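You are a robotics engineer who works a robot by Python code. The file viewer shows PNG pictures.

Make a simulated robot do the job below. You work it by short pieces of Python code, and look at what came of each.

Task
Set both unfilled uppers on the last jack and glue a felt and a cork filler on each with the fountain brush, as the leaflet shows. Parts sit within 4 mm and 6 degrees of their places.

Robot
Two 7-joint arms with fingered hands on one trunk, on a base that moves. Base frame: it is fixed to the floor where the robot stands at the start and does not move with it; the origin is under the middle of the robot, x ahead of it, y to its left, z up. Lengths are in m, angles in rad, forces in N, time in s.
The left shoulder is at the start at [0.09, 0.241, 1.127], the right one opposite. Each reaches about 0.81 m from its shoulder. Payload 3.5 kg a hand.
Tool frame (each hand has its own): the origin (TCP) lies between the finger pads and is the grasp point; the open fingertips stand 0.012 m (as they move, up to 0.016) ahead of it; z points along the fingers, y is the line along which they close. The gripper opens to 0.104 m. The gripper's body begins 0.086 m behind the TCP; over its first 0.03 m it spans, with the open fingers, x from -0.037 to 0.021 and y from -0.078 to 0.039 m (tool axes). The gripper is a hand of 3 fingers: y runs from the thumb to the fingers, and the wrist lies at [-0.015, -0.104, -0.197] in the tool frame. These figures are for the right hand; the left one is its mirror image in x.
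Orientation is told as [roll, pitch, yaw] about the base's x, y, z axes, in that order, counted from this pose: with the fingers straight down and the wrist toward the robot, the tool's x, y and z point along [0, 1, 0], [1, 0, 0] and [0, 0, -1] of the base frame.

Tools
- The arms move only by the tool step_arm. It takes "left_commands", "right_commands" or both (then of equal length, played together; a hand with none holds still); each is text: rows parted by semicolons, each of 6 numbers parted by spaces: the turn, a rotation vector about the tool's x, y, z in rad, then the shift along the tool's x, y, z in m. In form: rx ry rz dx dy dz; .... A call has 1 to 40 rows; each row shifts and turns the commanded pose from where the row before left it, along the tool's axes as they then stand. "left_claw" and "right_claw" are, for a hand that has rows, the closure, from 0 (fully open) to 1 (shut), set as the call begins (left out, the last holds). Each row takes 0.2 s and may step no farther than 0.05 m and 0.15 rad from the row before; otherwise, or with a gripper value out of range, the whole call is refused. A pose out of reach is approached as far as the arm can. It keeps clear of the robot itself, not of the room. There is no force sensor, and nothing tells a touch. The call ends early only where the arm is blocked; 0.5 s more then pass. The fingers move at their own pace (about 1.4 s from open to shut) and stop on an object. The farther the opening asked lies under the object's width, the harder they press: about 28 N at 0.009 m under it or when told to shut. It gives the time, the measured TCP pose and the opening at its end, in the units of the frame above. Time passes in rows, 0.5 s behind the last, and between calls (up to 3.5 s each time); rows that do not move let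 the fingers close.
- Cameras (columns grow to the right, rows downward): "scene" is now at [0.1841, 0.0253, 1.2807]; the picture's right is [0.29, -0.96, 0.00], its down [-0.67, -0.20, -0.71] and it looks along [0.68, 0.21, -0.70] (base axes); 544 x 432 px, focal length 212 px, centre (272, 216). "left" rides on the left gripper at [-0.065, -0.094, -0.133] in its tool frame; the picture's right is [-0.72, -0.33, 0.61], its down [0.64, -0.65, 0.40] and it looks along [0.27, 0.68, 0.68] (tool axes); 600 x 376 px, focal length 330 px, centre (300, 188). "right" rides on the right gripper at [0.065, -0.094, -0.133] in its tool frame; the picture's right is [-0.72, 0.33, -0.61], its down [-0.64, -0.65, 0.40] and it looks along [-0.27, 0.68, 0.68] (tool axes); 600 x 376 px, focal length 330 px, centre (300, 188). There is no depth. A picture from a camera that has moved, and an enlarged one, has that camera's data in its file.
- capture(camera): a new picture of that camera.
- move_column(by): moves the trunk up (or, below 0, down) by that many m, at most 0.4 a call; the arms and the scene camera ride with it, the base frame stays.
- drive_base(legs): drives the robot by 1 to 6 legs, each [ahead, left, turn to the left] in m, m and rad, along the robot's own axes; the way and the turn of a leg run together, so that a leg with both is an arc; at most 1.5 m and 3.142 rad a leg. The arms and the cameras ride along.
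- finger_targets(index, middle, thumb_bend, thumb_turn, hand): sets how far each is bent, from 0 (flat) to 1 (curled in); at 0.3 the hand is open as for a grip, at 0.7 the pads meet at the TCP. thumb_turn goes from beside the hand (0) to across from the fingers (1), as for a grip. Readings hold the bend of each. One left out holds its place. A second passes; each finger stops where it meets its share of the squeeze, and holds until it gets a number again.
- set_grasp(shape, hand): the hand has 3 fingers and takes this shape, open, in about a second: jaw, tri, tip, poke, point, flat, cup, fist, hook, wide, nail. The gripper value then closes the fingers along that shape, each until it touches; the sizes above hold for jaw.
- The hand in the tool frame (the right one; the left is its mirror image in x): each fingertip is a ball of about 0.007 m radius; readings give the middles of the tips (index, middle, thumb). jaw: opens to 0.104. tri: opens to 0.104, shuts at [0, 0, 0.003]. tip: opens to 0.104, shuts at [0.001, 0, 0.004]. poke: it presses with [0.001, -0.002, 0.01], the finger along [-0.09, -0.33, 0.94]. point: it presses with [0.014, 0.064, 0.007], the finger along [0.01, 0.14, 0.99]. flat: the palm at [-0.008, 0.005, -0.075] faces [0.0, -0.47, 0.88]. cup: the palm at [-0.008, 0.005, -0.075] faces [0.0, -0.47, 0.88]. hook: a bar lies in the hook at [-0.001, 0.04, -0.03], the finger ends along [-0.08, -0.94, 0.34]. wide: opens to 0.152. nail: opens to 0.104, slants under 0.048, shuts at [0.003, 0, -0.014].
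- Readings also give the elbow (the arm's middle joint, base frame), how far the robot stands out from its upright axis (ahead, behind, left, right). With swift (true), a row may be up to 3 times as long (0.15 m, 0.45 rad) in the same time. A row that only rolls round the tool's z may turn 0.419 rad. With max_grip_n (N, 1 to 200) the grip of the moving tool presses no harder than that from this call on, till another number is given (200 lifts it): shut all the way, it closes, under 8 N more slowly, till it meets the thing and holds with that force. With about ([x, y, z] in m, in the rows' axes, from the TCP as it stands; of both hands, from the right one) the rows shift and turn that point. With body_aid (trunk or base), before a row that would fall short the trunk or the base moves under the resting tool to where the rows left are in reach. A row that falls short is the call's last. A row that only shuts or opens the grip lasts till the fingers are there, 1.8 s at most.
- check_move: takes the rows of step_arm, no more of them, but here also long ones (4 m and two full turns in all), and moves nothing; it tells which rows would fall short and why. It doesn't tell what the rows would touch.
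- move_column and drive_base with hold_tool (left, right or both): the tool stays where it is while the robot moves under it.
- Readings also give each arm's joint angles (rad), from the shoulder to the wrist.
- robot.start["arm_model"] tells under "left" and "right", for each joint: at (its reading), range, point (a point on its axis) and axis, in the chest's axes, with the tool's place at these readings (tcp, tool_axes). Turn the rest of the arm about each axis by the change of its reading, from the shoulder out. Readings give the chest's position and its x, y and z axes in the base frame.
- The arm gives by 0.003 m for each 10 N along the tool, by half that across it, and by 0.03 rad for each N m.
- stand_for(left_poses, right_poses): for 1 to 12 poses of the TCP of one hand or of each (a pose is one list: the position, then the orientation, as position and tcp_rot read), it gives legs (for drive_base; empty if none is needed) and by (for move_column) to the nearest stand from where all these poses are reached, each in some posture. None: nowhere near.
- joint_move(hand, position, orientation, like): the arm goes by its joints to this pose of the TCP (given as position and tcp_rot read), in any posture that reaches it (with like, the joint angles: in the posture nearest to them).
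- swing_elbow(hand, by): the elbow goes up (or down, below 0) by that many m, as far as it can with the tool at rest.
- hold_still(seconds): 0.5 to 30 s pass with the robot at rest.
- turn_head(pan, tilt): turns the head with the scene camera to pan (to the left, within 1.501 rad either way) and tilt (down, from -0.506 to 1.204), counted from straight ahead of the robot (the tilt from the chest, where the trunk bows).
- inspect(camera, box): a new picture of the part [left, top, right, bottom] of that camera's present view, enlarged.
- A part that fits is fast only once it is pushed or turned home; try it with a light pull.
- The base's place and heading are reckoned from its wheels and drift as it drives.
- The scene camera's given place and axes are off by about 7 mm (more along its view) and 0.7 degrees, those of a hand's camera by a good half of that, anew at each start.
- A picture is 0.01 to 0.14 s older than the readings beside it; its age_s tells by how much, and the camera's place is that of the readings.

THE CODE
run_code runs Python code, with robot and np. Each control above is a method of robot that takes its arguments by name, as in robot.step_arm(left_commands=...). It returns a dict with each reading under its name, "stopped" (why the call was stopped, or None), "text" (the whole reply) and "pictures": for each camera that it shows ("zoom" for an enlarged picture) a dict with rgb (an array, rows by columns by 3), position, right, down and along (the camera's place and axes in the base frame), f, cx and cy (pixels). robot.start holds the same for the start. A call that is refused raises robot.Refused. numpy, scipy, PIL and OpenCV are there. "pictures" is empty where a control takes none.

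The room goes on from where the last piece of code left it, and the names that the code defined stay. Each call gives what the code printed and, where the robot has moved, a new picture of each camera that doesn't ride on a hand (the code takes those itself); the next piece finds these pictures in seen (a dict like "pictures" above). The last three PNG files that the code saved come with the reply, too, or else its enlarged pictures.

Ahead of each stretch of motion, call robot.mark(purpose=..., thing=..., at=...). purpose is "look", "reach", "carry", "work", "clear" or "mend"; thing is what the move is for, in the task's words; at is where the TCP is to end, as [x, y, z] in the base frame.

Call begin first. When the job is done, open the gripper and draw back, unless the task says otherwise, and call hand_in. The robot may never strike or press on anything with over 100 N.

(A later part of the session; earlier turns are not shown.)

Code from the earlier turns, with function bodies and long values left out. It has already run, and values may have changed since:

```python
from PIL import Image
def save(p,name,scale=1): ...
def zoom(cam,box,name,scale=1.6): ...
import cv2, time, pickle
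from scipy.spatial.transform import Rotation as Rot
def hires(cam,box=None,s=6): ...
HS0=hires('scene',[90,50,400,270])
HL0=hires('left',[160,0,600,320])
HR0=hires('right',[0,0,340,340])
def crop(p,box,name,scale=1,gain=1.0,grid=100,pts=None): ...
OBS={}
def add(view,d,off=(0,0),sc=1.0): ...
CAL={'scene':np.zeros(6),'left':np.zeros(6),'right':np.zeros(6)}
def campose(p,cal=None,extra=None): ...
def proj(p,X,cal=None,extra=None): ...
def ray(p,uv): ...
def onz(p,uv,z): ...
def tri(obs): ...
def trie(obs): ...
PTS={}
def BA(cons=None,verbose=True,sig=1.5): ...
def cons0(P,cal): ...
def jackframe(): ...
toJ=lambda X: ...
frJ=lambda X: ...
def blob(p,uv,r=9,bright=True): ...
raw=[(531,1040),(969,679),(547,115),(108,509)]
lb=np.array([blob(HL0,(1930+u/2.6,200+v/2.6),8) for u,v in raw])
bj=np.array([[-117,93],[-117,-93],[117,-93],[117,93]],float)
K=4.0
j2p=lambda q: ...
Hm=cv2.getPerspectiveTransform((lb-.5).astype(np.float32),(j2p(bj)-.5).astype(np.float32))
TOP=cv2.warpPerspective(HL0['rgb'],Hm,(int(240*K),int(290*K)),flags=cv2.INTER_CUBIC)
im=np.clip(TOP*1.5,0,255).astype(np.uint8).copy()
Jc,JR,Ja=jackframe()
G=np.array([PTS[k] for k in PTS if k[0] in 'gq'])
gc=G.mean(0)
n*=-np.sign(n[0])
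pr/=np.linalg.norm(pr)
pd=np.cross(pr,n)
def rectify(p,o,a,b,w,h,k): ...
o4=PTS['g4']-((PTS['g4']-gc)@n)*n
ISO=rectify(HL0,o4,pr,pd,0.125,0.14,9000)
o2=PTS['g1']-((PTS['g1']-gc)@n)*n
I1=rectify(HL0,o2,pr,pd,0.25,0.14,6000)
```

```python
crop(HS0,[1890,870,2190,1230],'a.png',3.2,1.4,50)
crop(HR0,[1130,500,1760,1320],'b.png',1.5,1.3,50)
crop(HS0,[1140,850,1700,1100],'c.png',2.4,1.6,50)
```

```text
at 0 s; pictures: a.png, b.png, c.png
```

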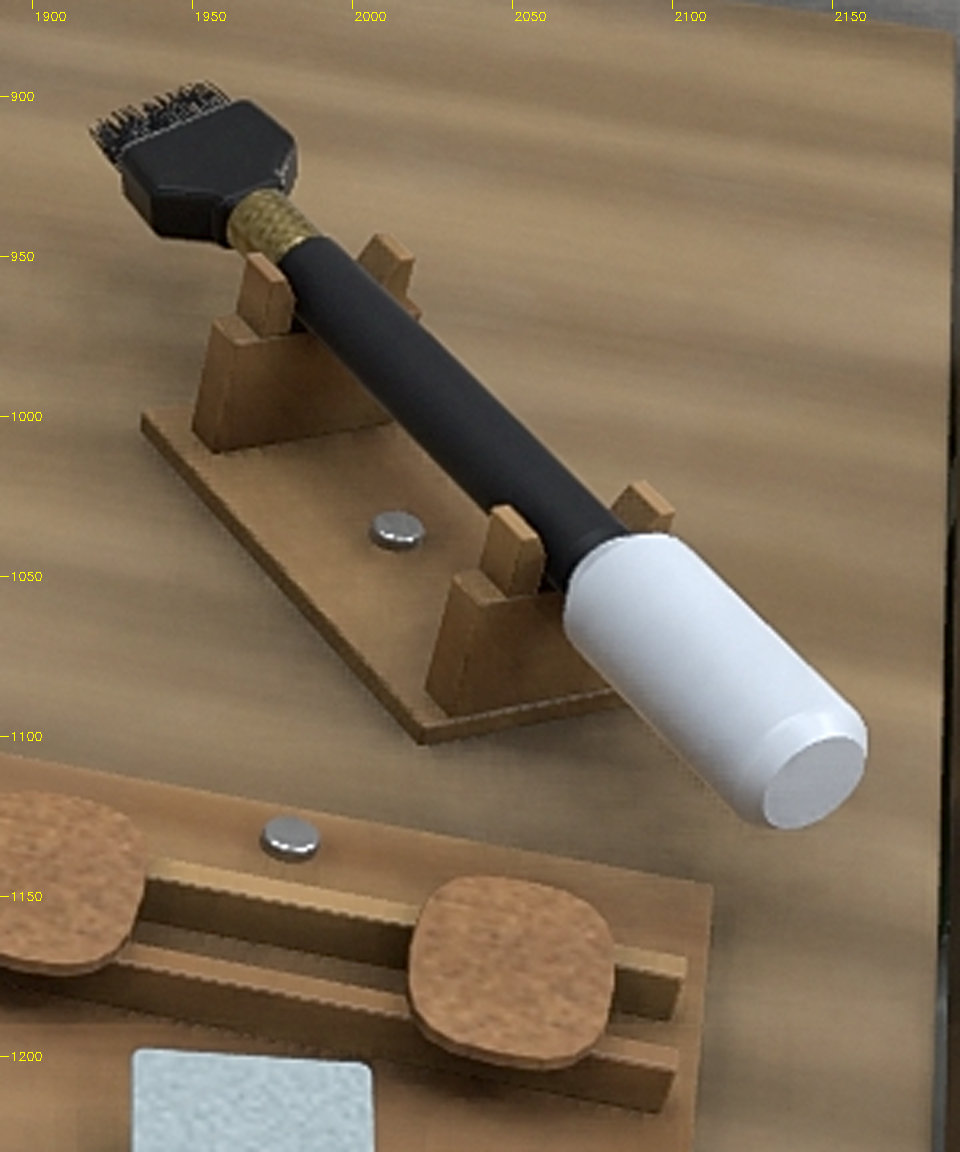

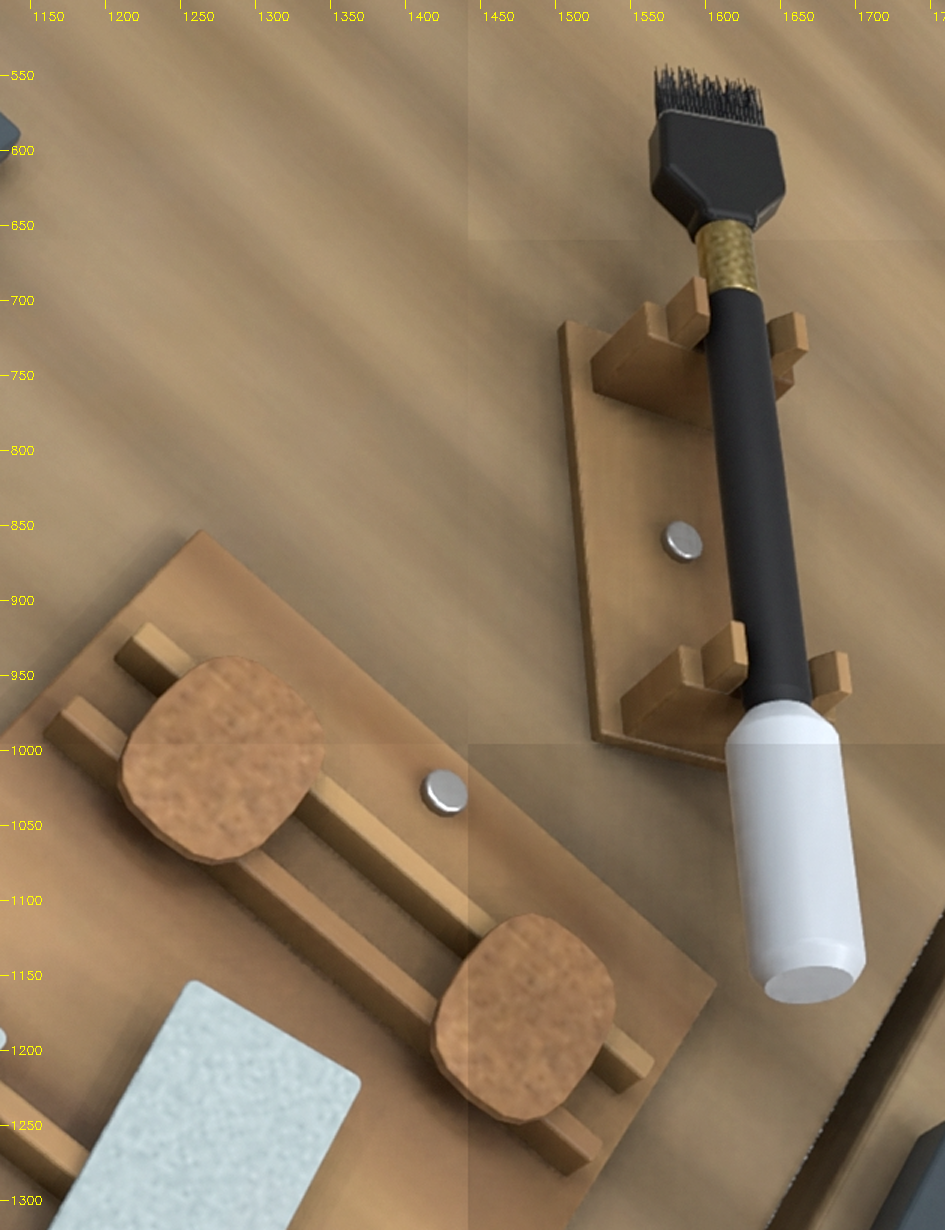

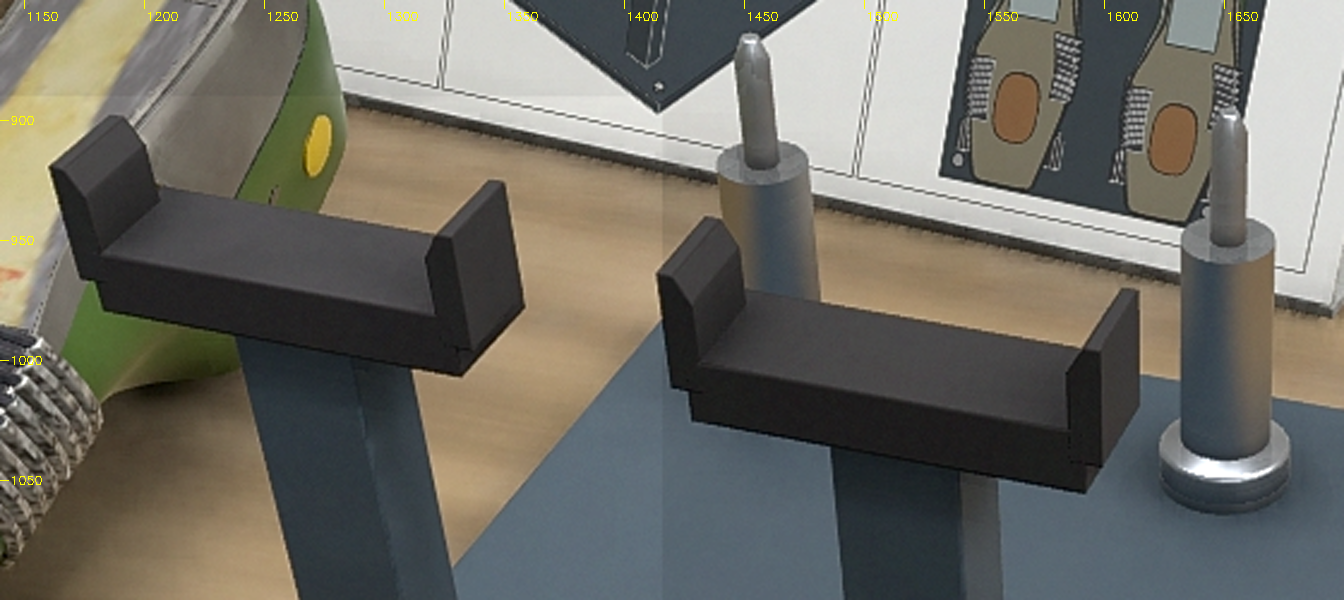

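```python
add('S0',dict(br_end=(814,781),br_hL=(124,149),br_hR=(240,100),br_tL=(90,130),br_tR=(208,81),fk1=(256,254),fk2=(384,235),fk3=(499,507),fk4=(640,482),c2=(511,968),st1=(423,736),st2=(141,414)),(1890,870),3.2)
add('R0',dict(br_end=(808,984),br_hL=(663,111),br_hR=(770,128),br_tL=(660,66),br_tR=(762,86),fk1=(699,278),fk2=(798,313),fk3=(737,622),fk4=(840,652),c2=(525,1016),c1=(223,758),st1=(598,733),st2=(567,321)),(1130,500),1.5)
add('S0',dict(c1=(804,444)),(1100,700)); add('L0',dict(c1=(930,162)),(2000,0),0.8)
add('S0',dict(rL1=(50,165),rL2=(108,116),rL3=(446,238),rL4=(504,182),rR1=(657,272),rR2=(706,217),rR3=(1099,351),rR4=(1138,290),rRf=(698,364),postR=(1228,241),postL=(763,163)),(1140,850),2.4)
add('L0',dict(rL1=(202,828),rL2=(166,786),rL3=(437,633),rL4=(397,594),rR1=(574,533),rR2=(520,491),rR3=(852,301),rR4=(791,267),rRf=(597,547),postR=(396,325),postL=(149,545)),(2000,0),0.8)
for k in ['br_end','br_hL','br_hR','br_tL','br_tR','fk1','fk2','fk3','fk4','st1','st2','c1','c2']: print(k,*trie(OBS[k]))
for k in ['rL1','rL2','rL3','rL4','rR1','rR2','rR3','rR4','rRf','postR','postL']: X,e=trie(OBS[k]); print(k,toJ(X)*1000,e)
# shoe model: frame = jack axes, origin at pin axis(x=90,y=centre), z from bolt tops
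SM0=dict(rT1=(-23,-19.8,173.4),rT2=(-65.75,-23.75,172),lT1=(-46.75,20.25,175.5),lT2=(-88.5,18.75,170.1),wR=(29.25,-22.25,160),wL=(29.25,18.5,160),plL=(86,12.5,147),plR=(86,-12.25,147))
def kabsch(A,B):
    a=A.mean(0);b=B.mean(0);U,S,Vt=np.linalg.svd((B-b).T@(A-a));D=np.diag([1,1,np.linalg.det(U@Vt)]);R=U@D@Vt;return R,b-R@a
SH={}
for s_ in 'AB':
    ks=[k for k in SM0 if s_+'_'+k in PTS]
    A=np.array([SM0[k] for k in ks])/1000;B=np.array([PTS[s_+'_'+k] for k in ks])
    R,t=kabsch(A,B); SH[s_]=(R,t)
    print(s_,np.degrees(Rot.from_matrix(R).as_euler('xyz')),t)
    for k,a,b in zip(ks,A,B): print(k,(R.T@(b-t)-a)*1000)
    print('dot',R.T@(PTS[s_+'_dot']-t)*1000,'grasp',R@np.array([.03,0,.14])+t,'cone',R@np.array([.04,0,.063])+t)
```

```text
br_end [ 0.7678 -0.075   0.8902] [0.0, 0.1]
br_hL [0.941  0.0582 0.8909] [0.1, 0.1]
br_hR [0.9572 0.0381 0.8964] [0.6, 1.1]
br_tL [0.9636 0.066  0.8824] [0.9, 1.6]
br_tR [0.975  0.0453 0.8905] [0.6, 1.1]
fk1 [0.9025 0.0289 0.8939] [0.1, 0.2]
fk2 [0.9197 0.0065 0.8923] [0.0, 0.0]
fk3 [ 0.8283 -0.0209  0.8939] [0.6, 1.1]
fk4 [ 0.8427 -0.0434  0.8942] [0.2, 0.3]
st1 [ 0.8166 -0.0175  0.8528] [0.2, 0.3]
st2 [0.9057 0.0437 0.855 ] [1.0, 1.9]
c1 [0.7316 0.0404 0.8714] [0.7, 0.2, 0.9]
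c2 [ 0.7308 -0.0343  0.8707] [0.1, 0.1]
rL1 [-109.7157   96.1677  156.5187] [0.0, 0.1]
rL2 [-89.6423  97.3344 155.6383] [0.2, 0.3]
rL3 [-108.631    19.9677  155.6916] [1.2, 2.4]
rL4 [-89.0658  19.5089 155.4184] [0.4, 0.9]
rR1 [-110.7361  -19.3187  156.4779] [1.7, 3.5]
rR2 [-89.1811 -18.8364 155.6014] [0.0, 0.0]
rR3 [-109.1916  -96.4444  155.7313] [0.7, 1.4]
rR4 [-89.3628 -96.5018 155.7644] [0.4, 0.8]
rRf [-106.3324  -23.5252  138.5007] [1.7, 3.5]
postR [ 90.1128 -57.9653  61.4688] [0.6, 1.2]
postL [90.7244 58.1765 60.9365] [0.1, 0.2]
A [ -0.32   -26.1125  -1.0819] [0.778  0.4731 0.7777]
rT1 [-0.2885  0.0594  0.4071]
rT2 [ 0.6075 -0.1559  0.9302]
lT1 [-0.523   0.1216  0.9419]
lT2 [ 0.7236  0.2586 -1.5425]
wL [ 0.4727 -0.3904 -1.0031]
plL [-1.4984 -0.4829  2.58  ]
plR [ 0.5061  0.5896 -2.3135]
dot [-81.3097  -2.0432 169.8606] grasp [0.7434 0.4745 0.9166] cone [0.7862 0.4733 0.8518]
B [ -1.9355 -25.9551  -0.7506] [0.7792 0.5734 0.7777]
rT1 [-0.2995  0.2432 -0.4695]
rT2 [ 0.4462 -0.0778  0.1485]
lT1 [-0.3805  0.049   1.0857]
lT2 [ 0.6496  0.05   -0.6032]
wR [-0.1958 -0.6333  0.3186]
wL [ 0.3229  0.0468 -0.6585]
plL [-0.543   0.3221  0.1784]
dot [-81.1809  -1.1699 169.1347] grasp [0.745  0.5786 0.9167] cone [0.7876 0.5754 0.8518]
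at 0 s; pictures: none, as the robot has not moved
```

```python
R0m=np.array([[0,1,0],[1,0,0],[0,0,-1]],float).T
def rpy2R(r): return Rot.from_euler('xyz',r).as_matrix()@R0m
def R2rpy(R): return Rot.from_matrix(R@R0m.T).as_euler('xyz')
Rz=lambda a:Rot.from_euler('z',a,degrees=True).as_matrix(); Ry=lambda a:Rot.from_euler('y',a,degrees=True).as_matrix(); Rx=lambda a:Rot.from_euler('x',a,degrees=True).as_matrix()
AM=robot.start['arm_model']
def fk(h,q):
    m=AM[h]; R=np.eye(3); t=np.zeros(3); pts=[];axs=[]
    for i in range(7):
        a=np.array(m['axis'][i]); a=a/np.linalg.norm(a); p=np.array(m['point'][i])
        pts.append(R@p+t); axs.append(R@a)
        Ri=Rot.from_rotvec(a*(q[i]-m['at'][i])).as_matrix()
        t=R@(p-Ri@p)+t; R=R@Ri
    return R@np.array(m['tcp'])+t, R@np.array(m['tool_axes']).T, np.array(pts),np.array(axs)
st=robot.start
Cp=np.array(st['chest position']); CR=np.array(st['chest axes']).T
for h in('left','right'):
    p,R,pts,_=fk(h,AM[h]['at']); print(Cp+CR@p,R2rpy(CR@R),Cp+CR@pts[3])
def ik(h,p,R,q0,Cp,CR,center=0.02,it=80):
    lo,hi=np.array(AM[h]['range']).T; q=np.array(q0,float); pc=CR.T@(p-Cp); Rc=CR.T@R
    for i in range(it):
        P,Q,pts,axs=fk(h,q); e=np.r_[pc-P,0.3*Rot.from_matrix(Rc@Q.T).as_rotvec()]
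        Jm=np.vstack([np.cross(axs,P-pts).T,0.3*axs.T]); Ji=Jm.T@np.linalg.inv(Jm@Jm.T+1e-4*np.eye(6))
        u=(2*q-lo-hi)/(hi-lo); g=-u**5*center*20
        dq=Ji@e+(np.eye(7)-Ji@Jm)@g*(i<it-10); dq*=min(1,0.3/np.abs(dq).max()) if np.abs(dq).max()>0 else 1
        q=np.clip(q+dq,lo,hi)
    return q,np.linalg.norm(e),np.min(np.minimum(q-lo,hi-q))
RL=Rz(-90)@R0m; RR=Rz(90)@R0m
GP=np.array([.03,0,.140])
def slot(i): return JR,frJ([0,.058*i,0])
def gpose(pose,tilt=8): R,t=pose; return R@GP+t, R@Ry(tilt)@RL
KL=[gpose(SH['A']),gpose(slot(-1)),gpose(SH['B']),gpose(slot(1))]
KL.append((KL[1][0]+[0,0,.06],KL[1][1]))
bdir=(PTS.get('br_hL',tri(OBS['br_hL']))+tri(OBS['br_hR']))/2-tri(OBS['br_end']); print(bdir,np.degrees(np.arctan2(bdir[1],bdir[0])))
ba=np.degrees(np.arctan2(bdir[1],bdir[0]))
KR=[(np.array([.873,-.007,.89]),Rz(ba)@Ry(-25)@RR),(frJ([0.0,.058,.24]),Ry(20)@RR),(frJ([-0.16,-.058,.24]),Ry(20)@RR),
    (np.array([.613,.056,.868]),RR),(np.array([.644,0,.868]),Rz(9)@Ry(-13)@RR),(np.array([.731,-.034,.868]),RR),(frJ([.028,.058,.165]),Ry(14)@RR),(frJ([-.075,.058,.175]),RR),(frJ([-.075,-.058,.175]),RR)]
pl=lambda K:[list(map(float,np.r_[p,R2rpy(R)])) for p,R in K]
print(robot.stand_for(left_poses=pl(KL),right_poses=pl(KR))['text'])
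for bx,by,bz in [(.15,.22,0),(.15,.22,.15),(.22,.22,0),(.22,.22,.15),(.22,.28,.1),(.22,.15,.1)]:
    print(bx,by,bz)
    for h,KK in(('left',KL),('right',KR)):
        q=AM[h]['at'];o=[]
        for p,R in KK:
            q,e,m=ik(h,p,R,q,Cp+[bx,by,bz],CR); o.append((round(e*1000),round(m,2)))
        print('  ',h,o,q)
```

```text
[0.414  0.3887 1.2284] [-0.0002  0.0001  0.    ] [0.1997 0.5161 1.194 ]
[0.4722 0.0001 1.1922] [ 0.0001  0.0001 -0.    ] [ 0.3584 -0.265   1.264 ]
[0.1813 0.1231 0.0035] 34.18680923832492
legs: [[0.3, 0.225, 0.0]]
by: 0.0
0.15 0.22 0
   left [(0, np.float64(0.73)), (0, np.float64(0.42)), (0, np.float64(0.57)), (0, np.float64(0.42)), (0, np.float64(0.35))] [ 1.8866 -0.0548 -1.1036  0.5384  1.8375 -1.6256 -0.8562]
   right [(724, np.float64(0.0)), (235, np.float64(0.0)), (28, np.float64(0.0)), (270, np.float64(0.0)), (394, np.float64(0.0)), (475, np.float64(0.0)), (312, np.float64(0.0)), (503, np.float64(0.0)), (530, np.float64(0.0))] [ 2.9671 -0.4014 -1.1221  0.0349 -1.5166  1.7878 -3.002 ]
0.15 0.22 0.15
   left [(0, np.float64(0.87)), (0, np.float64(0.41)), (0, np.float64(0.67)), (0, np.float64(0.57)), (0, np.float64(0.44))] [ 1.5762  0.0406 -1.1448  0.764   1.7251 -1.4161 -0.8958]
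   right [(774, np.float64(0.0)), (317, np.float64(0.0)), (604, np.float64(0.0)), (881, np.float64(0.0)), (854, np.float64(0.0)), (929, np.float64(0.0)), (674, np.float64(0.0)), (658, np.float64(0.0)), (656, np.float64(0.0))] [ 2.9671 -0.4014 -1.1923  0.0349 -1.5394  1.8337 -3.002 ]
0.22 0.22 0
   left [(0, np.float64(0.72)), (0, np.float64(0.6)), (0, np.float64(0.65)), (0, np.float64(0.53)), (0, np.float64(0.53))] [ 1.8128  0.212  -1.1679  1.2108  1.9119 -1.4813 -0.4831]
   right [(726, np.float64(0.0)), (450, np.float64(0.0)), (512, np.float64(0.0)), (718, np.float64(0.0)), (748, np.float64(0.0)), (749, np.float64(0.0)), (535, np.float64(0.0)), (515, np.float64(0.0)), (537, np.float64(0.0))] [ 2.9671 -0.4014 -1.1945  0.0349 -1.5476  1.8108 -3.002 ]
0.22 0.22 0.15
   left [(0, np.float64(0.89)), (0, np.float64(0.65)), (0, np.float64(0.76)), (0, np.float64(0.68)), (0, np.float64(0.66))] [ 1.5051  0.261  -1.2129  1.3233  1.7142 -1.3087 -0.5728]
   right [(839, np.float64(0.0)), (183, np.float64(0.0)), (29, np.float64(0.0)), (301, np.float64(0.0)), (442, np.float64(0.0)), (487, np.float64(0.0)), (248, np.float64(0.0)), (51, np.float64(0.0)), (105, np.float64(0.0))] [ 1.6073  0.6303 -1.5214  2.0355 -1.5822  0.9532 -3.002 ]
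0.22 0.28 0.1
   left [(0, np.float64(0.74)), (0, np.float64(0.48)), (0, np.float64(0.85)), (0, np.float64(0.67)), (0, np.float64(0.48))] [ 1.6329  0.0788 -1.2233  1.1627  1.7482 -1.3282 -0.5132]
   right [(790, np.float64(0.0)), (536, np.float64(0.0)), (596, np.float64(0.0)), (808, np.float64(0.0)), (857, np.float64(0.0)), (844, np.float64(0.0)), (628, np.float64(0.0)), (588, np.float64(0.0)), (629, np.float64(0.0))] [ 2.9671 -0.4014 -1.1548  0.0349 -1.5707  1.7777 -3.002 ]
0.22 0.15 0.1
   left [(0, np.float64(0.86)), (0, np.float64(0.67)), (0, np.float64(0.6)), (0, np.float64(0.59)), (0, np.float64(0.61))] [ 1.5888  0.4482 -1.1854  1.4324  1.8461 -1.397  -0.5922]
   right [(779, np.float64(0.0)), (211, np.float64(0.0)), (0, np.float64(0.03)), (185, np.float64(0.0)), (326, np.float64(0.0)), (382, np.float64(0.0)), (292, np.float64(0.0)), (46, np.float64(0.0)), (61, np.float64(0.0))] [ 1.689   0.3992 -1.4503  1.9231 -1.571   1.0352 -3.002 ]
at 0 s; pictures: scene
```

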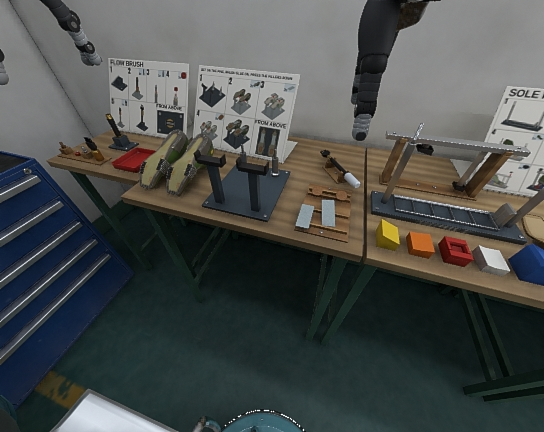

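```python
qR0=[1.5,0.26,-1.2,1.3,1.7,-1.3,-0.57]
def brushpose(tip,ang,g=25,L=0.113):
    # brush points +x and down by ang deg; tool tilted g deg toward the bristles at the grip
    d=Ry(ang)@np.array([1,0,0.]); return tip-L*d, Ry(ang-g)@RR
for g in(25,35):
  KR=[(np.array([.873,-.007,.89]),Rz(ba)@Ry(-g)@RR),(np.array([.873,-.007,.99]),Rz(ba)@Ry(-g)@RR),brushpose(frJ([0.07,.058,.15]),55,g),brushpose(frJ([-0.1,.058,.17]),55,g),brushpose(frJ([-0.1,-.058,.17]),55,g),
    (np.array([.613,.056,.868]),RR),(np.array([.644,0,.868]),Rz(9)@Ry(-13)@RR),(np.array([.731,-.034,.868]),RR),(frJ([.028,.058,.165]),Ry(14)@RR),(frJ([-.075,.058,.175]),RR),(frJ([-.075,-.058,.175]),RR)]
  for bx,by,bz in [(.2,.22,.05),(.22,.22,.1),(.24,.22,.1),(.24,.22,.15),(.24,.26,.1),(.24,.18,.1)]:
    print(g,bx,by,bz)
    for h,KK in(('left',KL),('right',KR)):
        o=[];qs=[]
        for p,R in KK:
            q,e,m=ik(h,p,R,qR0,Cp+[bx,by,bz],CR); o.append((round(e*1000),round(float(m),2)));qs.append(q)
        print('  ',h,o,qs[0])
```

```text
25 0.2 0.22 0.05
   left [(0, 0.84), (0, 0.61), (0, 0.67), (0, 0.56), (0, 0.56)] [ 1.1003  0.9786 -0.8698  1.6721  1.683  -1.162  -1.2205]
   right [(22, 0.3), (14, 0.26), (1, 0.08), (0, 0.54), (0, 0.54), (0, 0.49), (0, 0.55), (0, 0.66), (0, 0.34), (0, 0.61), (0, 0.57)] [ 1.4827  0.307  -0.797   0.3376  1.5819 -1.6264 -2.374 ]
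25 0.22 0.22 0.1
   left [(0, 0.8), (0, 0.66), (0, 0.74), (0, 0.64), (0, 0.65)] [ 0.9363  0.9923 -0.8333  1.711   1.6312 -1.0727 -1.2638]
   right [(12, 0.41), (0, 0.34), (0, 0.31), (0, 0.58), (0, 0.51), (0, 0.5), (0, 0.56), (0, 0.73), (0, 0.42), (0, 0.64), (0, 0.46)] [ 1.3507  0.3459 -0.784   0.4468  1.5927 -1.5539 -2.3816]
25 0.24 0.22 0.1
   left [(0, 0.71), (0, 0.7), (0, 0.76), (0, 0.67), (0, 0.67)] [ 0.8964  1.0528 -0.8338  1.8005  1.6336 -1.0323 -1.2313]
   right [(0, 0.45), (0, 0.4), (0, 0.38), (0, 0.58), (0, 0.43), (0, 0.42), (0, 0.48), (0, 0.76), (0, 0.47), (0, 0.63), (0, 0.38)] [ 1.3369  0.375  -0.8374  0.4846  1.6566 -1.5489 -2.3712]
25 0.24 0.22 0.15
   left [(0, 0.8), (0, 0.69), (0, 0.79), (0, 0.71), (0, 0.7)] [ 0.791   0.9895 -0.8156  1.7155  1.5876 -0.9803 -1.3234]
   right [(11, 0.04), (0, 0.44), (0, 0.39), (0, 0.61), (0, 0.41), (0, 0.54), (0, 0.59), (0, 0.79), (0, 0.46), (0, 0.64), (0, 0.39)] [ 1.3857  0.2164 -0.7553  0.0745  1.5472 -1.5079 -2.638 ]
25 0.24 0.26 0.1
   left [(0, 0.67), (0, 0.59), (0, 0.85), (0, 0.69), (0, 0.58)] [ 0.971   0.9946 -0.9348  1.8472  1.5455 -0.9957 -1.095 ]
   right [(3, 0.18), (0, 0.34), (0, 0.45), (0, 0.58), (0, 0.39), (0, 0.45), (0, 0.53), (0, 0.71), (0, 0.59), (0, 0.53), (0, 0.33)] [ 1.419   0.3366 -0.7665  0.2119  1.5695 -1.6132 -2.5605]
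25 0.24 0.18 0.1
   left [(0, 0.78), (0, 0.71), (0, 0.68), (0, 0.64), (0, 0.65)] [ 0.8127  1.0905 -0.7149  1.7349  1.7062 -1.0888 -1.3636]
   right [(0, 0.52), (0, 0.46), (0, 0.23), (0, 0.46), (0, 0.5), (0, 0.42), (0, 0.45), (0, 0.8), (0, 0.33), (0, 0.51), (0, 0.45)] [ 1.3044  0.3588 -0.8664  0.6131  1.6678 -1.4882 -2.2555]
35 0.2 0.22 0.05
   left [(0, 0.84), (0, 0.61), (0, 0.67), (0, 0.56), (0, 0.56)] [ 1.1003  0.9786 -0.8698  1.6721  1.683  -1.162  -1.2205]
   right [(3, 0.17), (0, 0.37), (0, 0.31), (0, 0.56), (0, 0.55), (0, 0.49), (0, 0.55), (0, 0.66), (0, 0.34), (0, 0.61), (0, 0.57)] [ 1.4788  0.2871 -0.6497  0.209   1.5567 -1.5665 -2.5902]
35 0.22 0.22 0.1
   left [(0, 0.8), (0, 0.66), (0, 0.74), (0, 0.64), (0, 0.65)] [ 0.9363  0.9923 -0.8333  1.711   1.6312 -1.0727 -1.2638]
   right [(0, 0.38), (0, 0.46), (0, 0.41), (0, 0.6), (0, 0.41), (0, 0.5), (0, 0.56), (0, 0.73), (0, 0.42), (0, 0.64), (0, 0.46)] [ 1.3047  0.3557 -0.6625  0.418   1.6061 -1.5059 -2.5541]
35 0.24 0.22 0.1
   left [(0, 0.71), (0, 0.7), (0, 0.76), (0, 0.67), (0, 0.67)] [ 0.8964  1.0528 -0.8338  1.8005  1.6336 -1.0323 -1.2313]
   right [(0, 0.54), (0, 0.5), (0, 0.46), (0, 0.59), (0, 0.33), (0, 0.42), (0, 0.48), (0, 0.76), (0, 0.47), (0, 0.63), (0, 0.38)] [ 1.176   0.4842 -0.7037  0.7506  1.6847 -1.4634 -2.3962]
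35 0.24 0.22 0.15
   left [(0, 0.8), (0, 0.69), (0, 0.79), (0, 0.71), (0, 0.7)] [ 0.791   0.9895 -0.8156  1.7155  1.5876 -0.9803 -1.3234]
   right [(0, 0.4), (0, 0.52), (0, 0.47), (0, 0.55), (0, 0.3), (0, 0.54), (0, 0.59), (0, 0.79), (0, 0.46), (0, 0.64), (0, 0.39)] [ 1.1856  0.3654 -0.626   0.4659  1.5903 -1.4513 -2.6028]
35 0.24 0.26 0.1
   left [(0, 0.67), (0, 0.59), (0, 0.85), (0, 0.69), (0, 0.58)] [ 0.971   0.9946 -0.9348  1.8472  1.5455 -0.9957 -1.095 ]
   right [(0, 0.47), (0, 0.43), (0, 0.56), (0, 0.49), (0, 0.29), (0, 0.45), (0, 0.53), (0, 0.71), (0, 0.59), (0, 0.53), (0, 0.33)] [ 1.2248  0.4947 -0.6815  0.5945  1.6804 -1.5335 -2.519 ]
35 0.24 0.18 0.1
   left [(0, 0.78), (0, 0.71), (0, 0.68), (0, 0.64), (0, 0.65)] [ 0.8127  1.0905 -0.7149  1.7349  1.7062 -1.0888 -1.3636]
   right [(0, 0.61), (0, 0.56), (0, 0.33), (0, 0.48), (0, 0.4), (0, 0.42), (0, 0.45), (0, 0.8), (0, 0.33), (0, 0.51), (0, 0.45)] [ 1.1539  0.4513 -0.7295  0.8435  1.6696 -1.401  -2.3018]
at 0 s; pictures: none, as the robot has not moved
```

```python
z=zoom('scene',[0,280,330,432],'a.png',2)
z=zoom('left',[300,176,600,376],'b.png',1.6)
crop(HS0,[0,0,3264,2592],'c.png',0.35,1.8,500)
```

```text
at 0 s; pictures: a.png, b.png, c.png
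```

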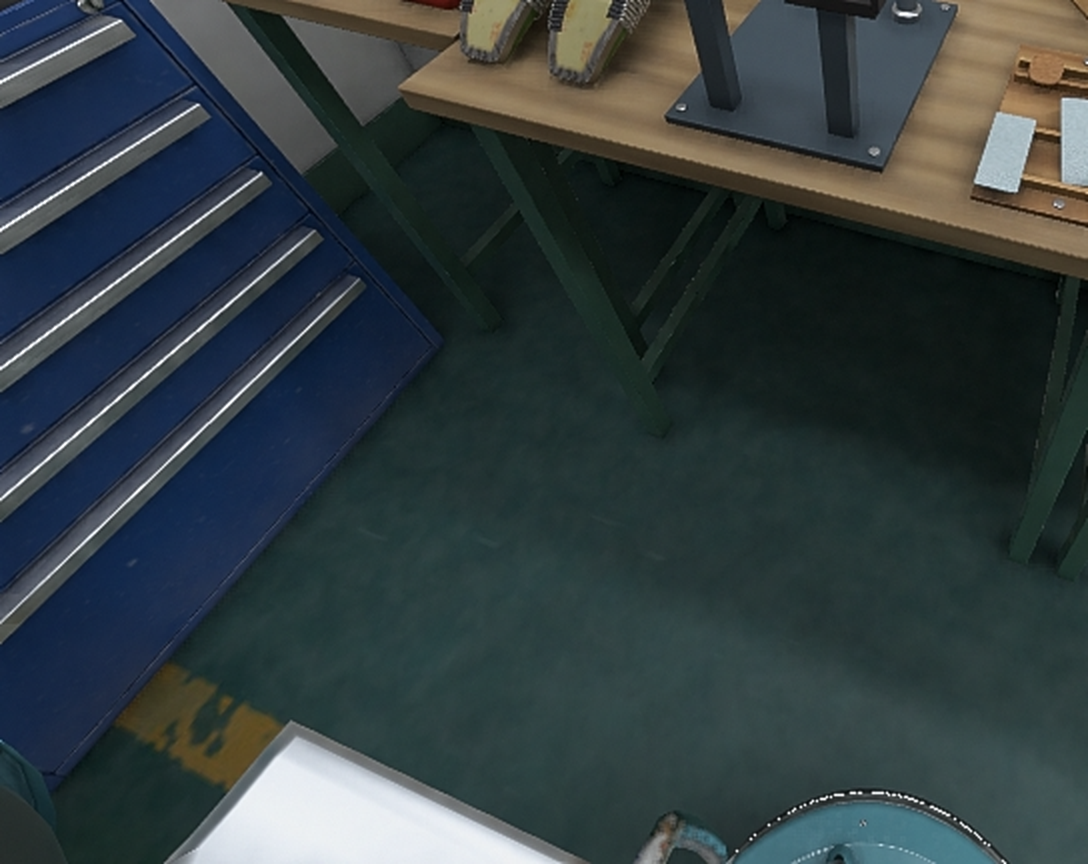

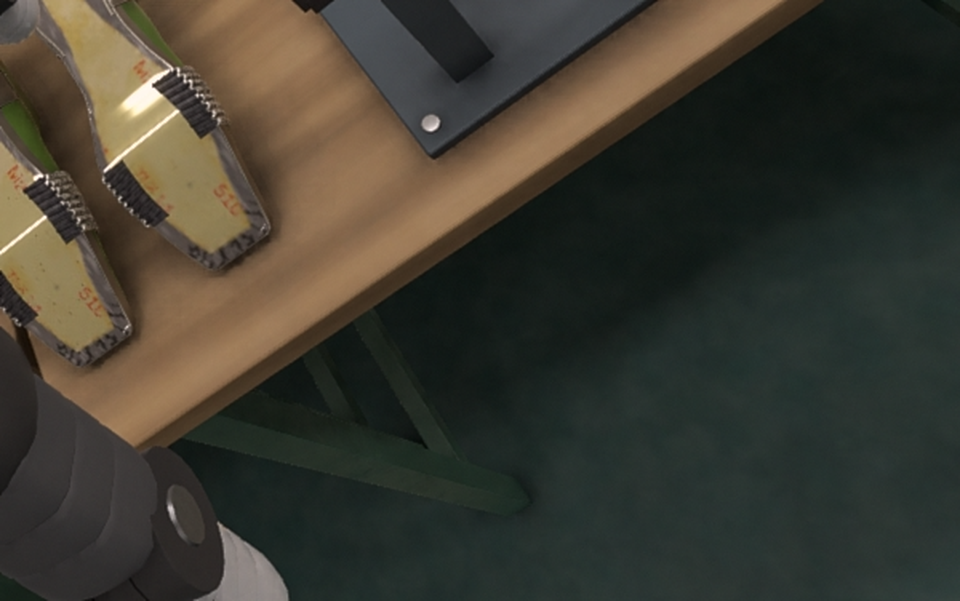

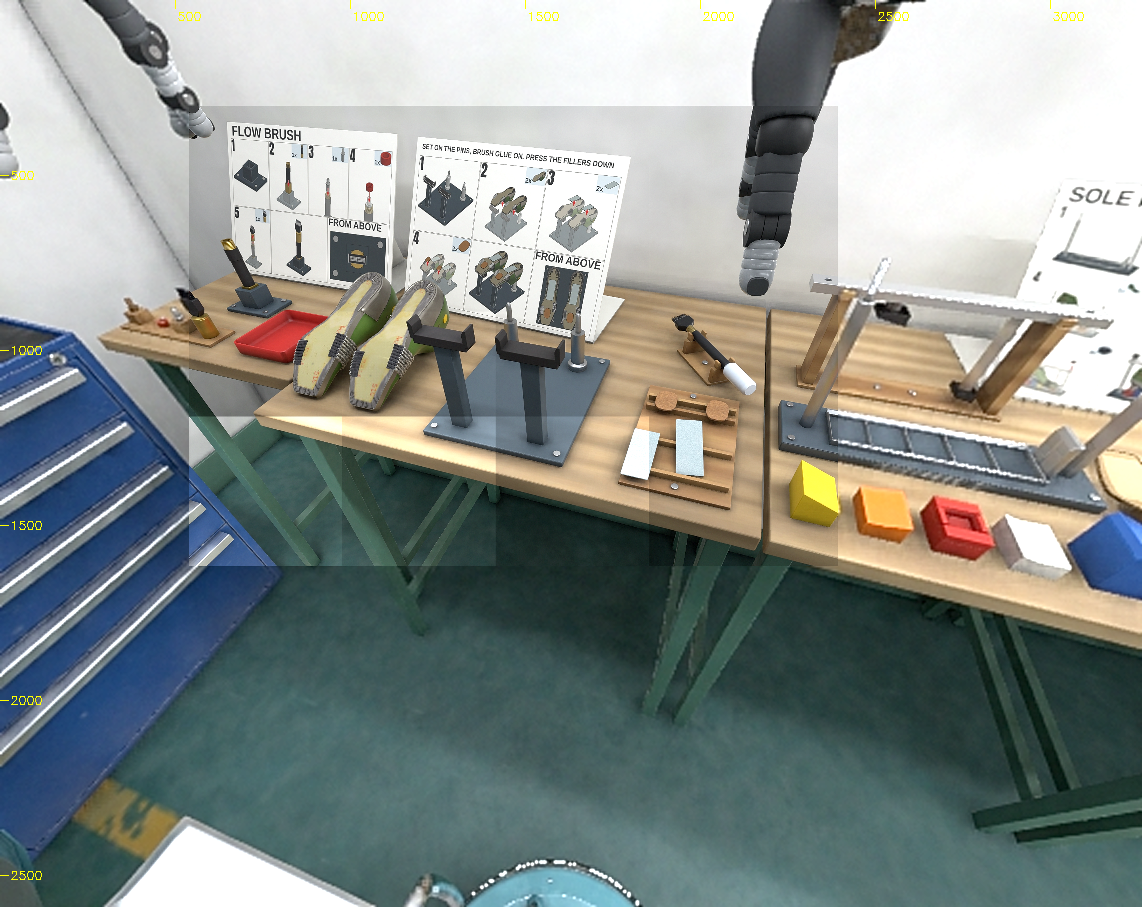

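```python
robot.mark(purpose='reach',thing='first unfilled upper',at=[0.743,0.475,0.917])
r=robot.move_column(by=0.10); print(r['stopped'])
r=robot.drive_base(legs=[[0.24,0.21,0.0]]); print(r['text']); ST=r
```

```text
None
time: 4.4
left_position: [0.6516, 0.5954, 1.329]
left_tcp_rot: [-0.003, 0.001, -0.001]
left_opening: 0.1035
left_shape: jaw
left_bend: [0.3, 0.3, 0.3, 0.97]
left_fingertips: [[-0.0057, 0.0579, 0.0029], [0.0109, 0.059, 0.0038], [0.0001, -0.0594, 0.0022]]
left_joint angles: [2.005, 1.126, -0.848, 1.716, 1.491, -2.016, 0.522]
left_elbow: [0.432, 0.7105, 1.2926]
right_position: [0.7096, 0.2071, 1.2919]
right_tcp_rot: [-0.001, 0.0, -0.002]
right_opening: 0.1037
right_shape: jaw
right_bend: [0.3, 0.3, 0.3, 0.97]
right_fingertips: [[0.0062, 0.0578, 0.0032], [-0.0108, 0.059, 0.0038], [-0.0003, -0.0585, 0.0017]]
right_joint angles: [2.197, 0.188, -1.319, 1.501, -1.716, 1.787, -1.862]
right_elbow: [0.5545, -0.0627, 1.383]
trunk travel left (down, up): [-0.323, 0.431]
robot x, y, heading: [0.2356, 0.2072, -0.002]
stands out: [0.549, 0.24, 0.575, 0.335]
chest position: [0.2764, 0.2082, 1.2285]
chest axes: [[0.994, -0.0011, -0.1097], [0.0011, 1.0, 0.0003], [0.1097, -0.0004, 0.994]]
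head pan, tilt: [0.293, 0.782]
at 4 s; pictures: scene
```

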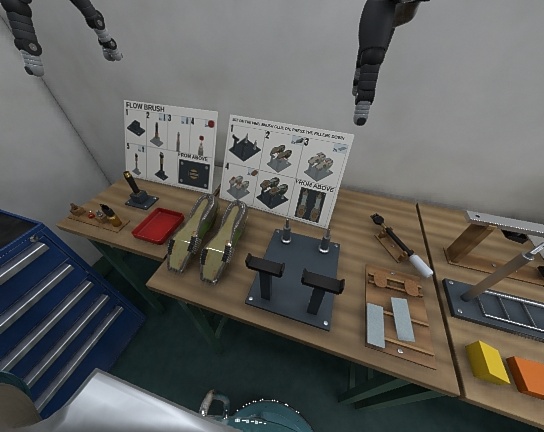

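```python
HS1=hires('scene',[150,110,450,375]); 
L1=robot.capture(camera='left')['pictures']['left']; R1=robot.capture(camera='right')['pictures']['right']
save(L1,'b.png',1.6); save(R1,'c.png',1.6)
print({k:v for k,v in HS1.items() if k!='rgb'})
allp={k:tri(o) for k,o in OBS.items() if len(o)>1}
crop(HS1,[950,1100,2650,2250],'a.png',0.9,1.2,100,pts=[proj(HS1,X) for X in allp.values()])
Cp=np.array(ST['chest position']); CR=np.array(ST['chest axes']).T
for h,KK in(('left',KL),('right',KR)):
    o=[]
    for p,R in KK:
        q,e,m=ik(h,p,R,qR0,Cp,CR); o.append((round(e*1000),round(float(m),2)))
    print(h,o)
```

```text
{'position': array([0.3811, 0.2339, 1.3805]), 'right': array([ 0.2887, -0.9574, -0.0002]), 'down': array([-0.6745, -0.2033, -0.7097]), 'along': array([ 0.6795,  0.205 , -0.7045]), 'f': 1270.8000000000002, 'cx': 1632.0, 'cy': 1296.0, 'age_s': 0.047, 'cam': 'scene', 's': 6}
left [(0, 0.88), (0, 0.67), (0, 0.7), (0, 0.61), (0, 0.62)]
right [(6, 0.27), (0, 0.45), (0, 0.32), (0, 0.55), (0, 0.48), (0, 0.55), (0, 0.59), (0, 0.72), (0, 0.33), (0, 0.58), (0, 0.54)]
at 4 s; pictures: b.png, c.png, a.png
```

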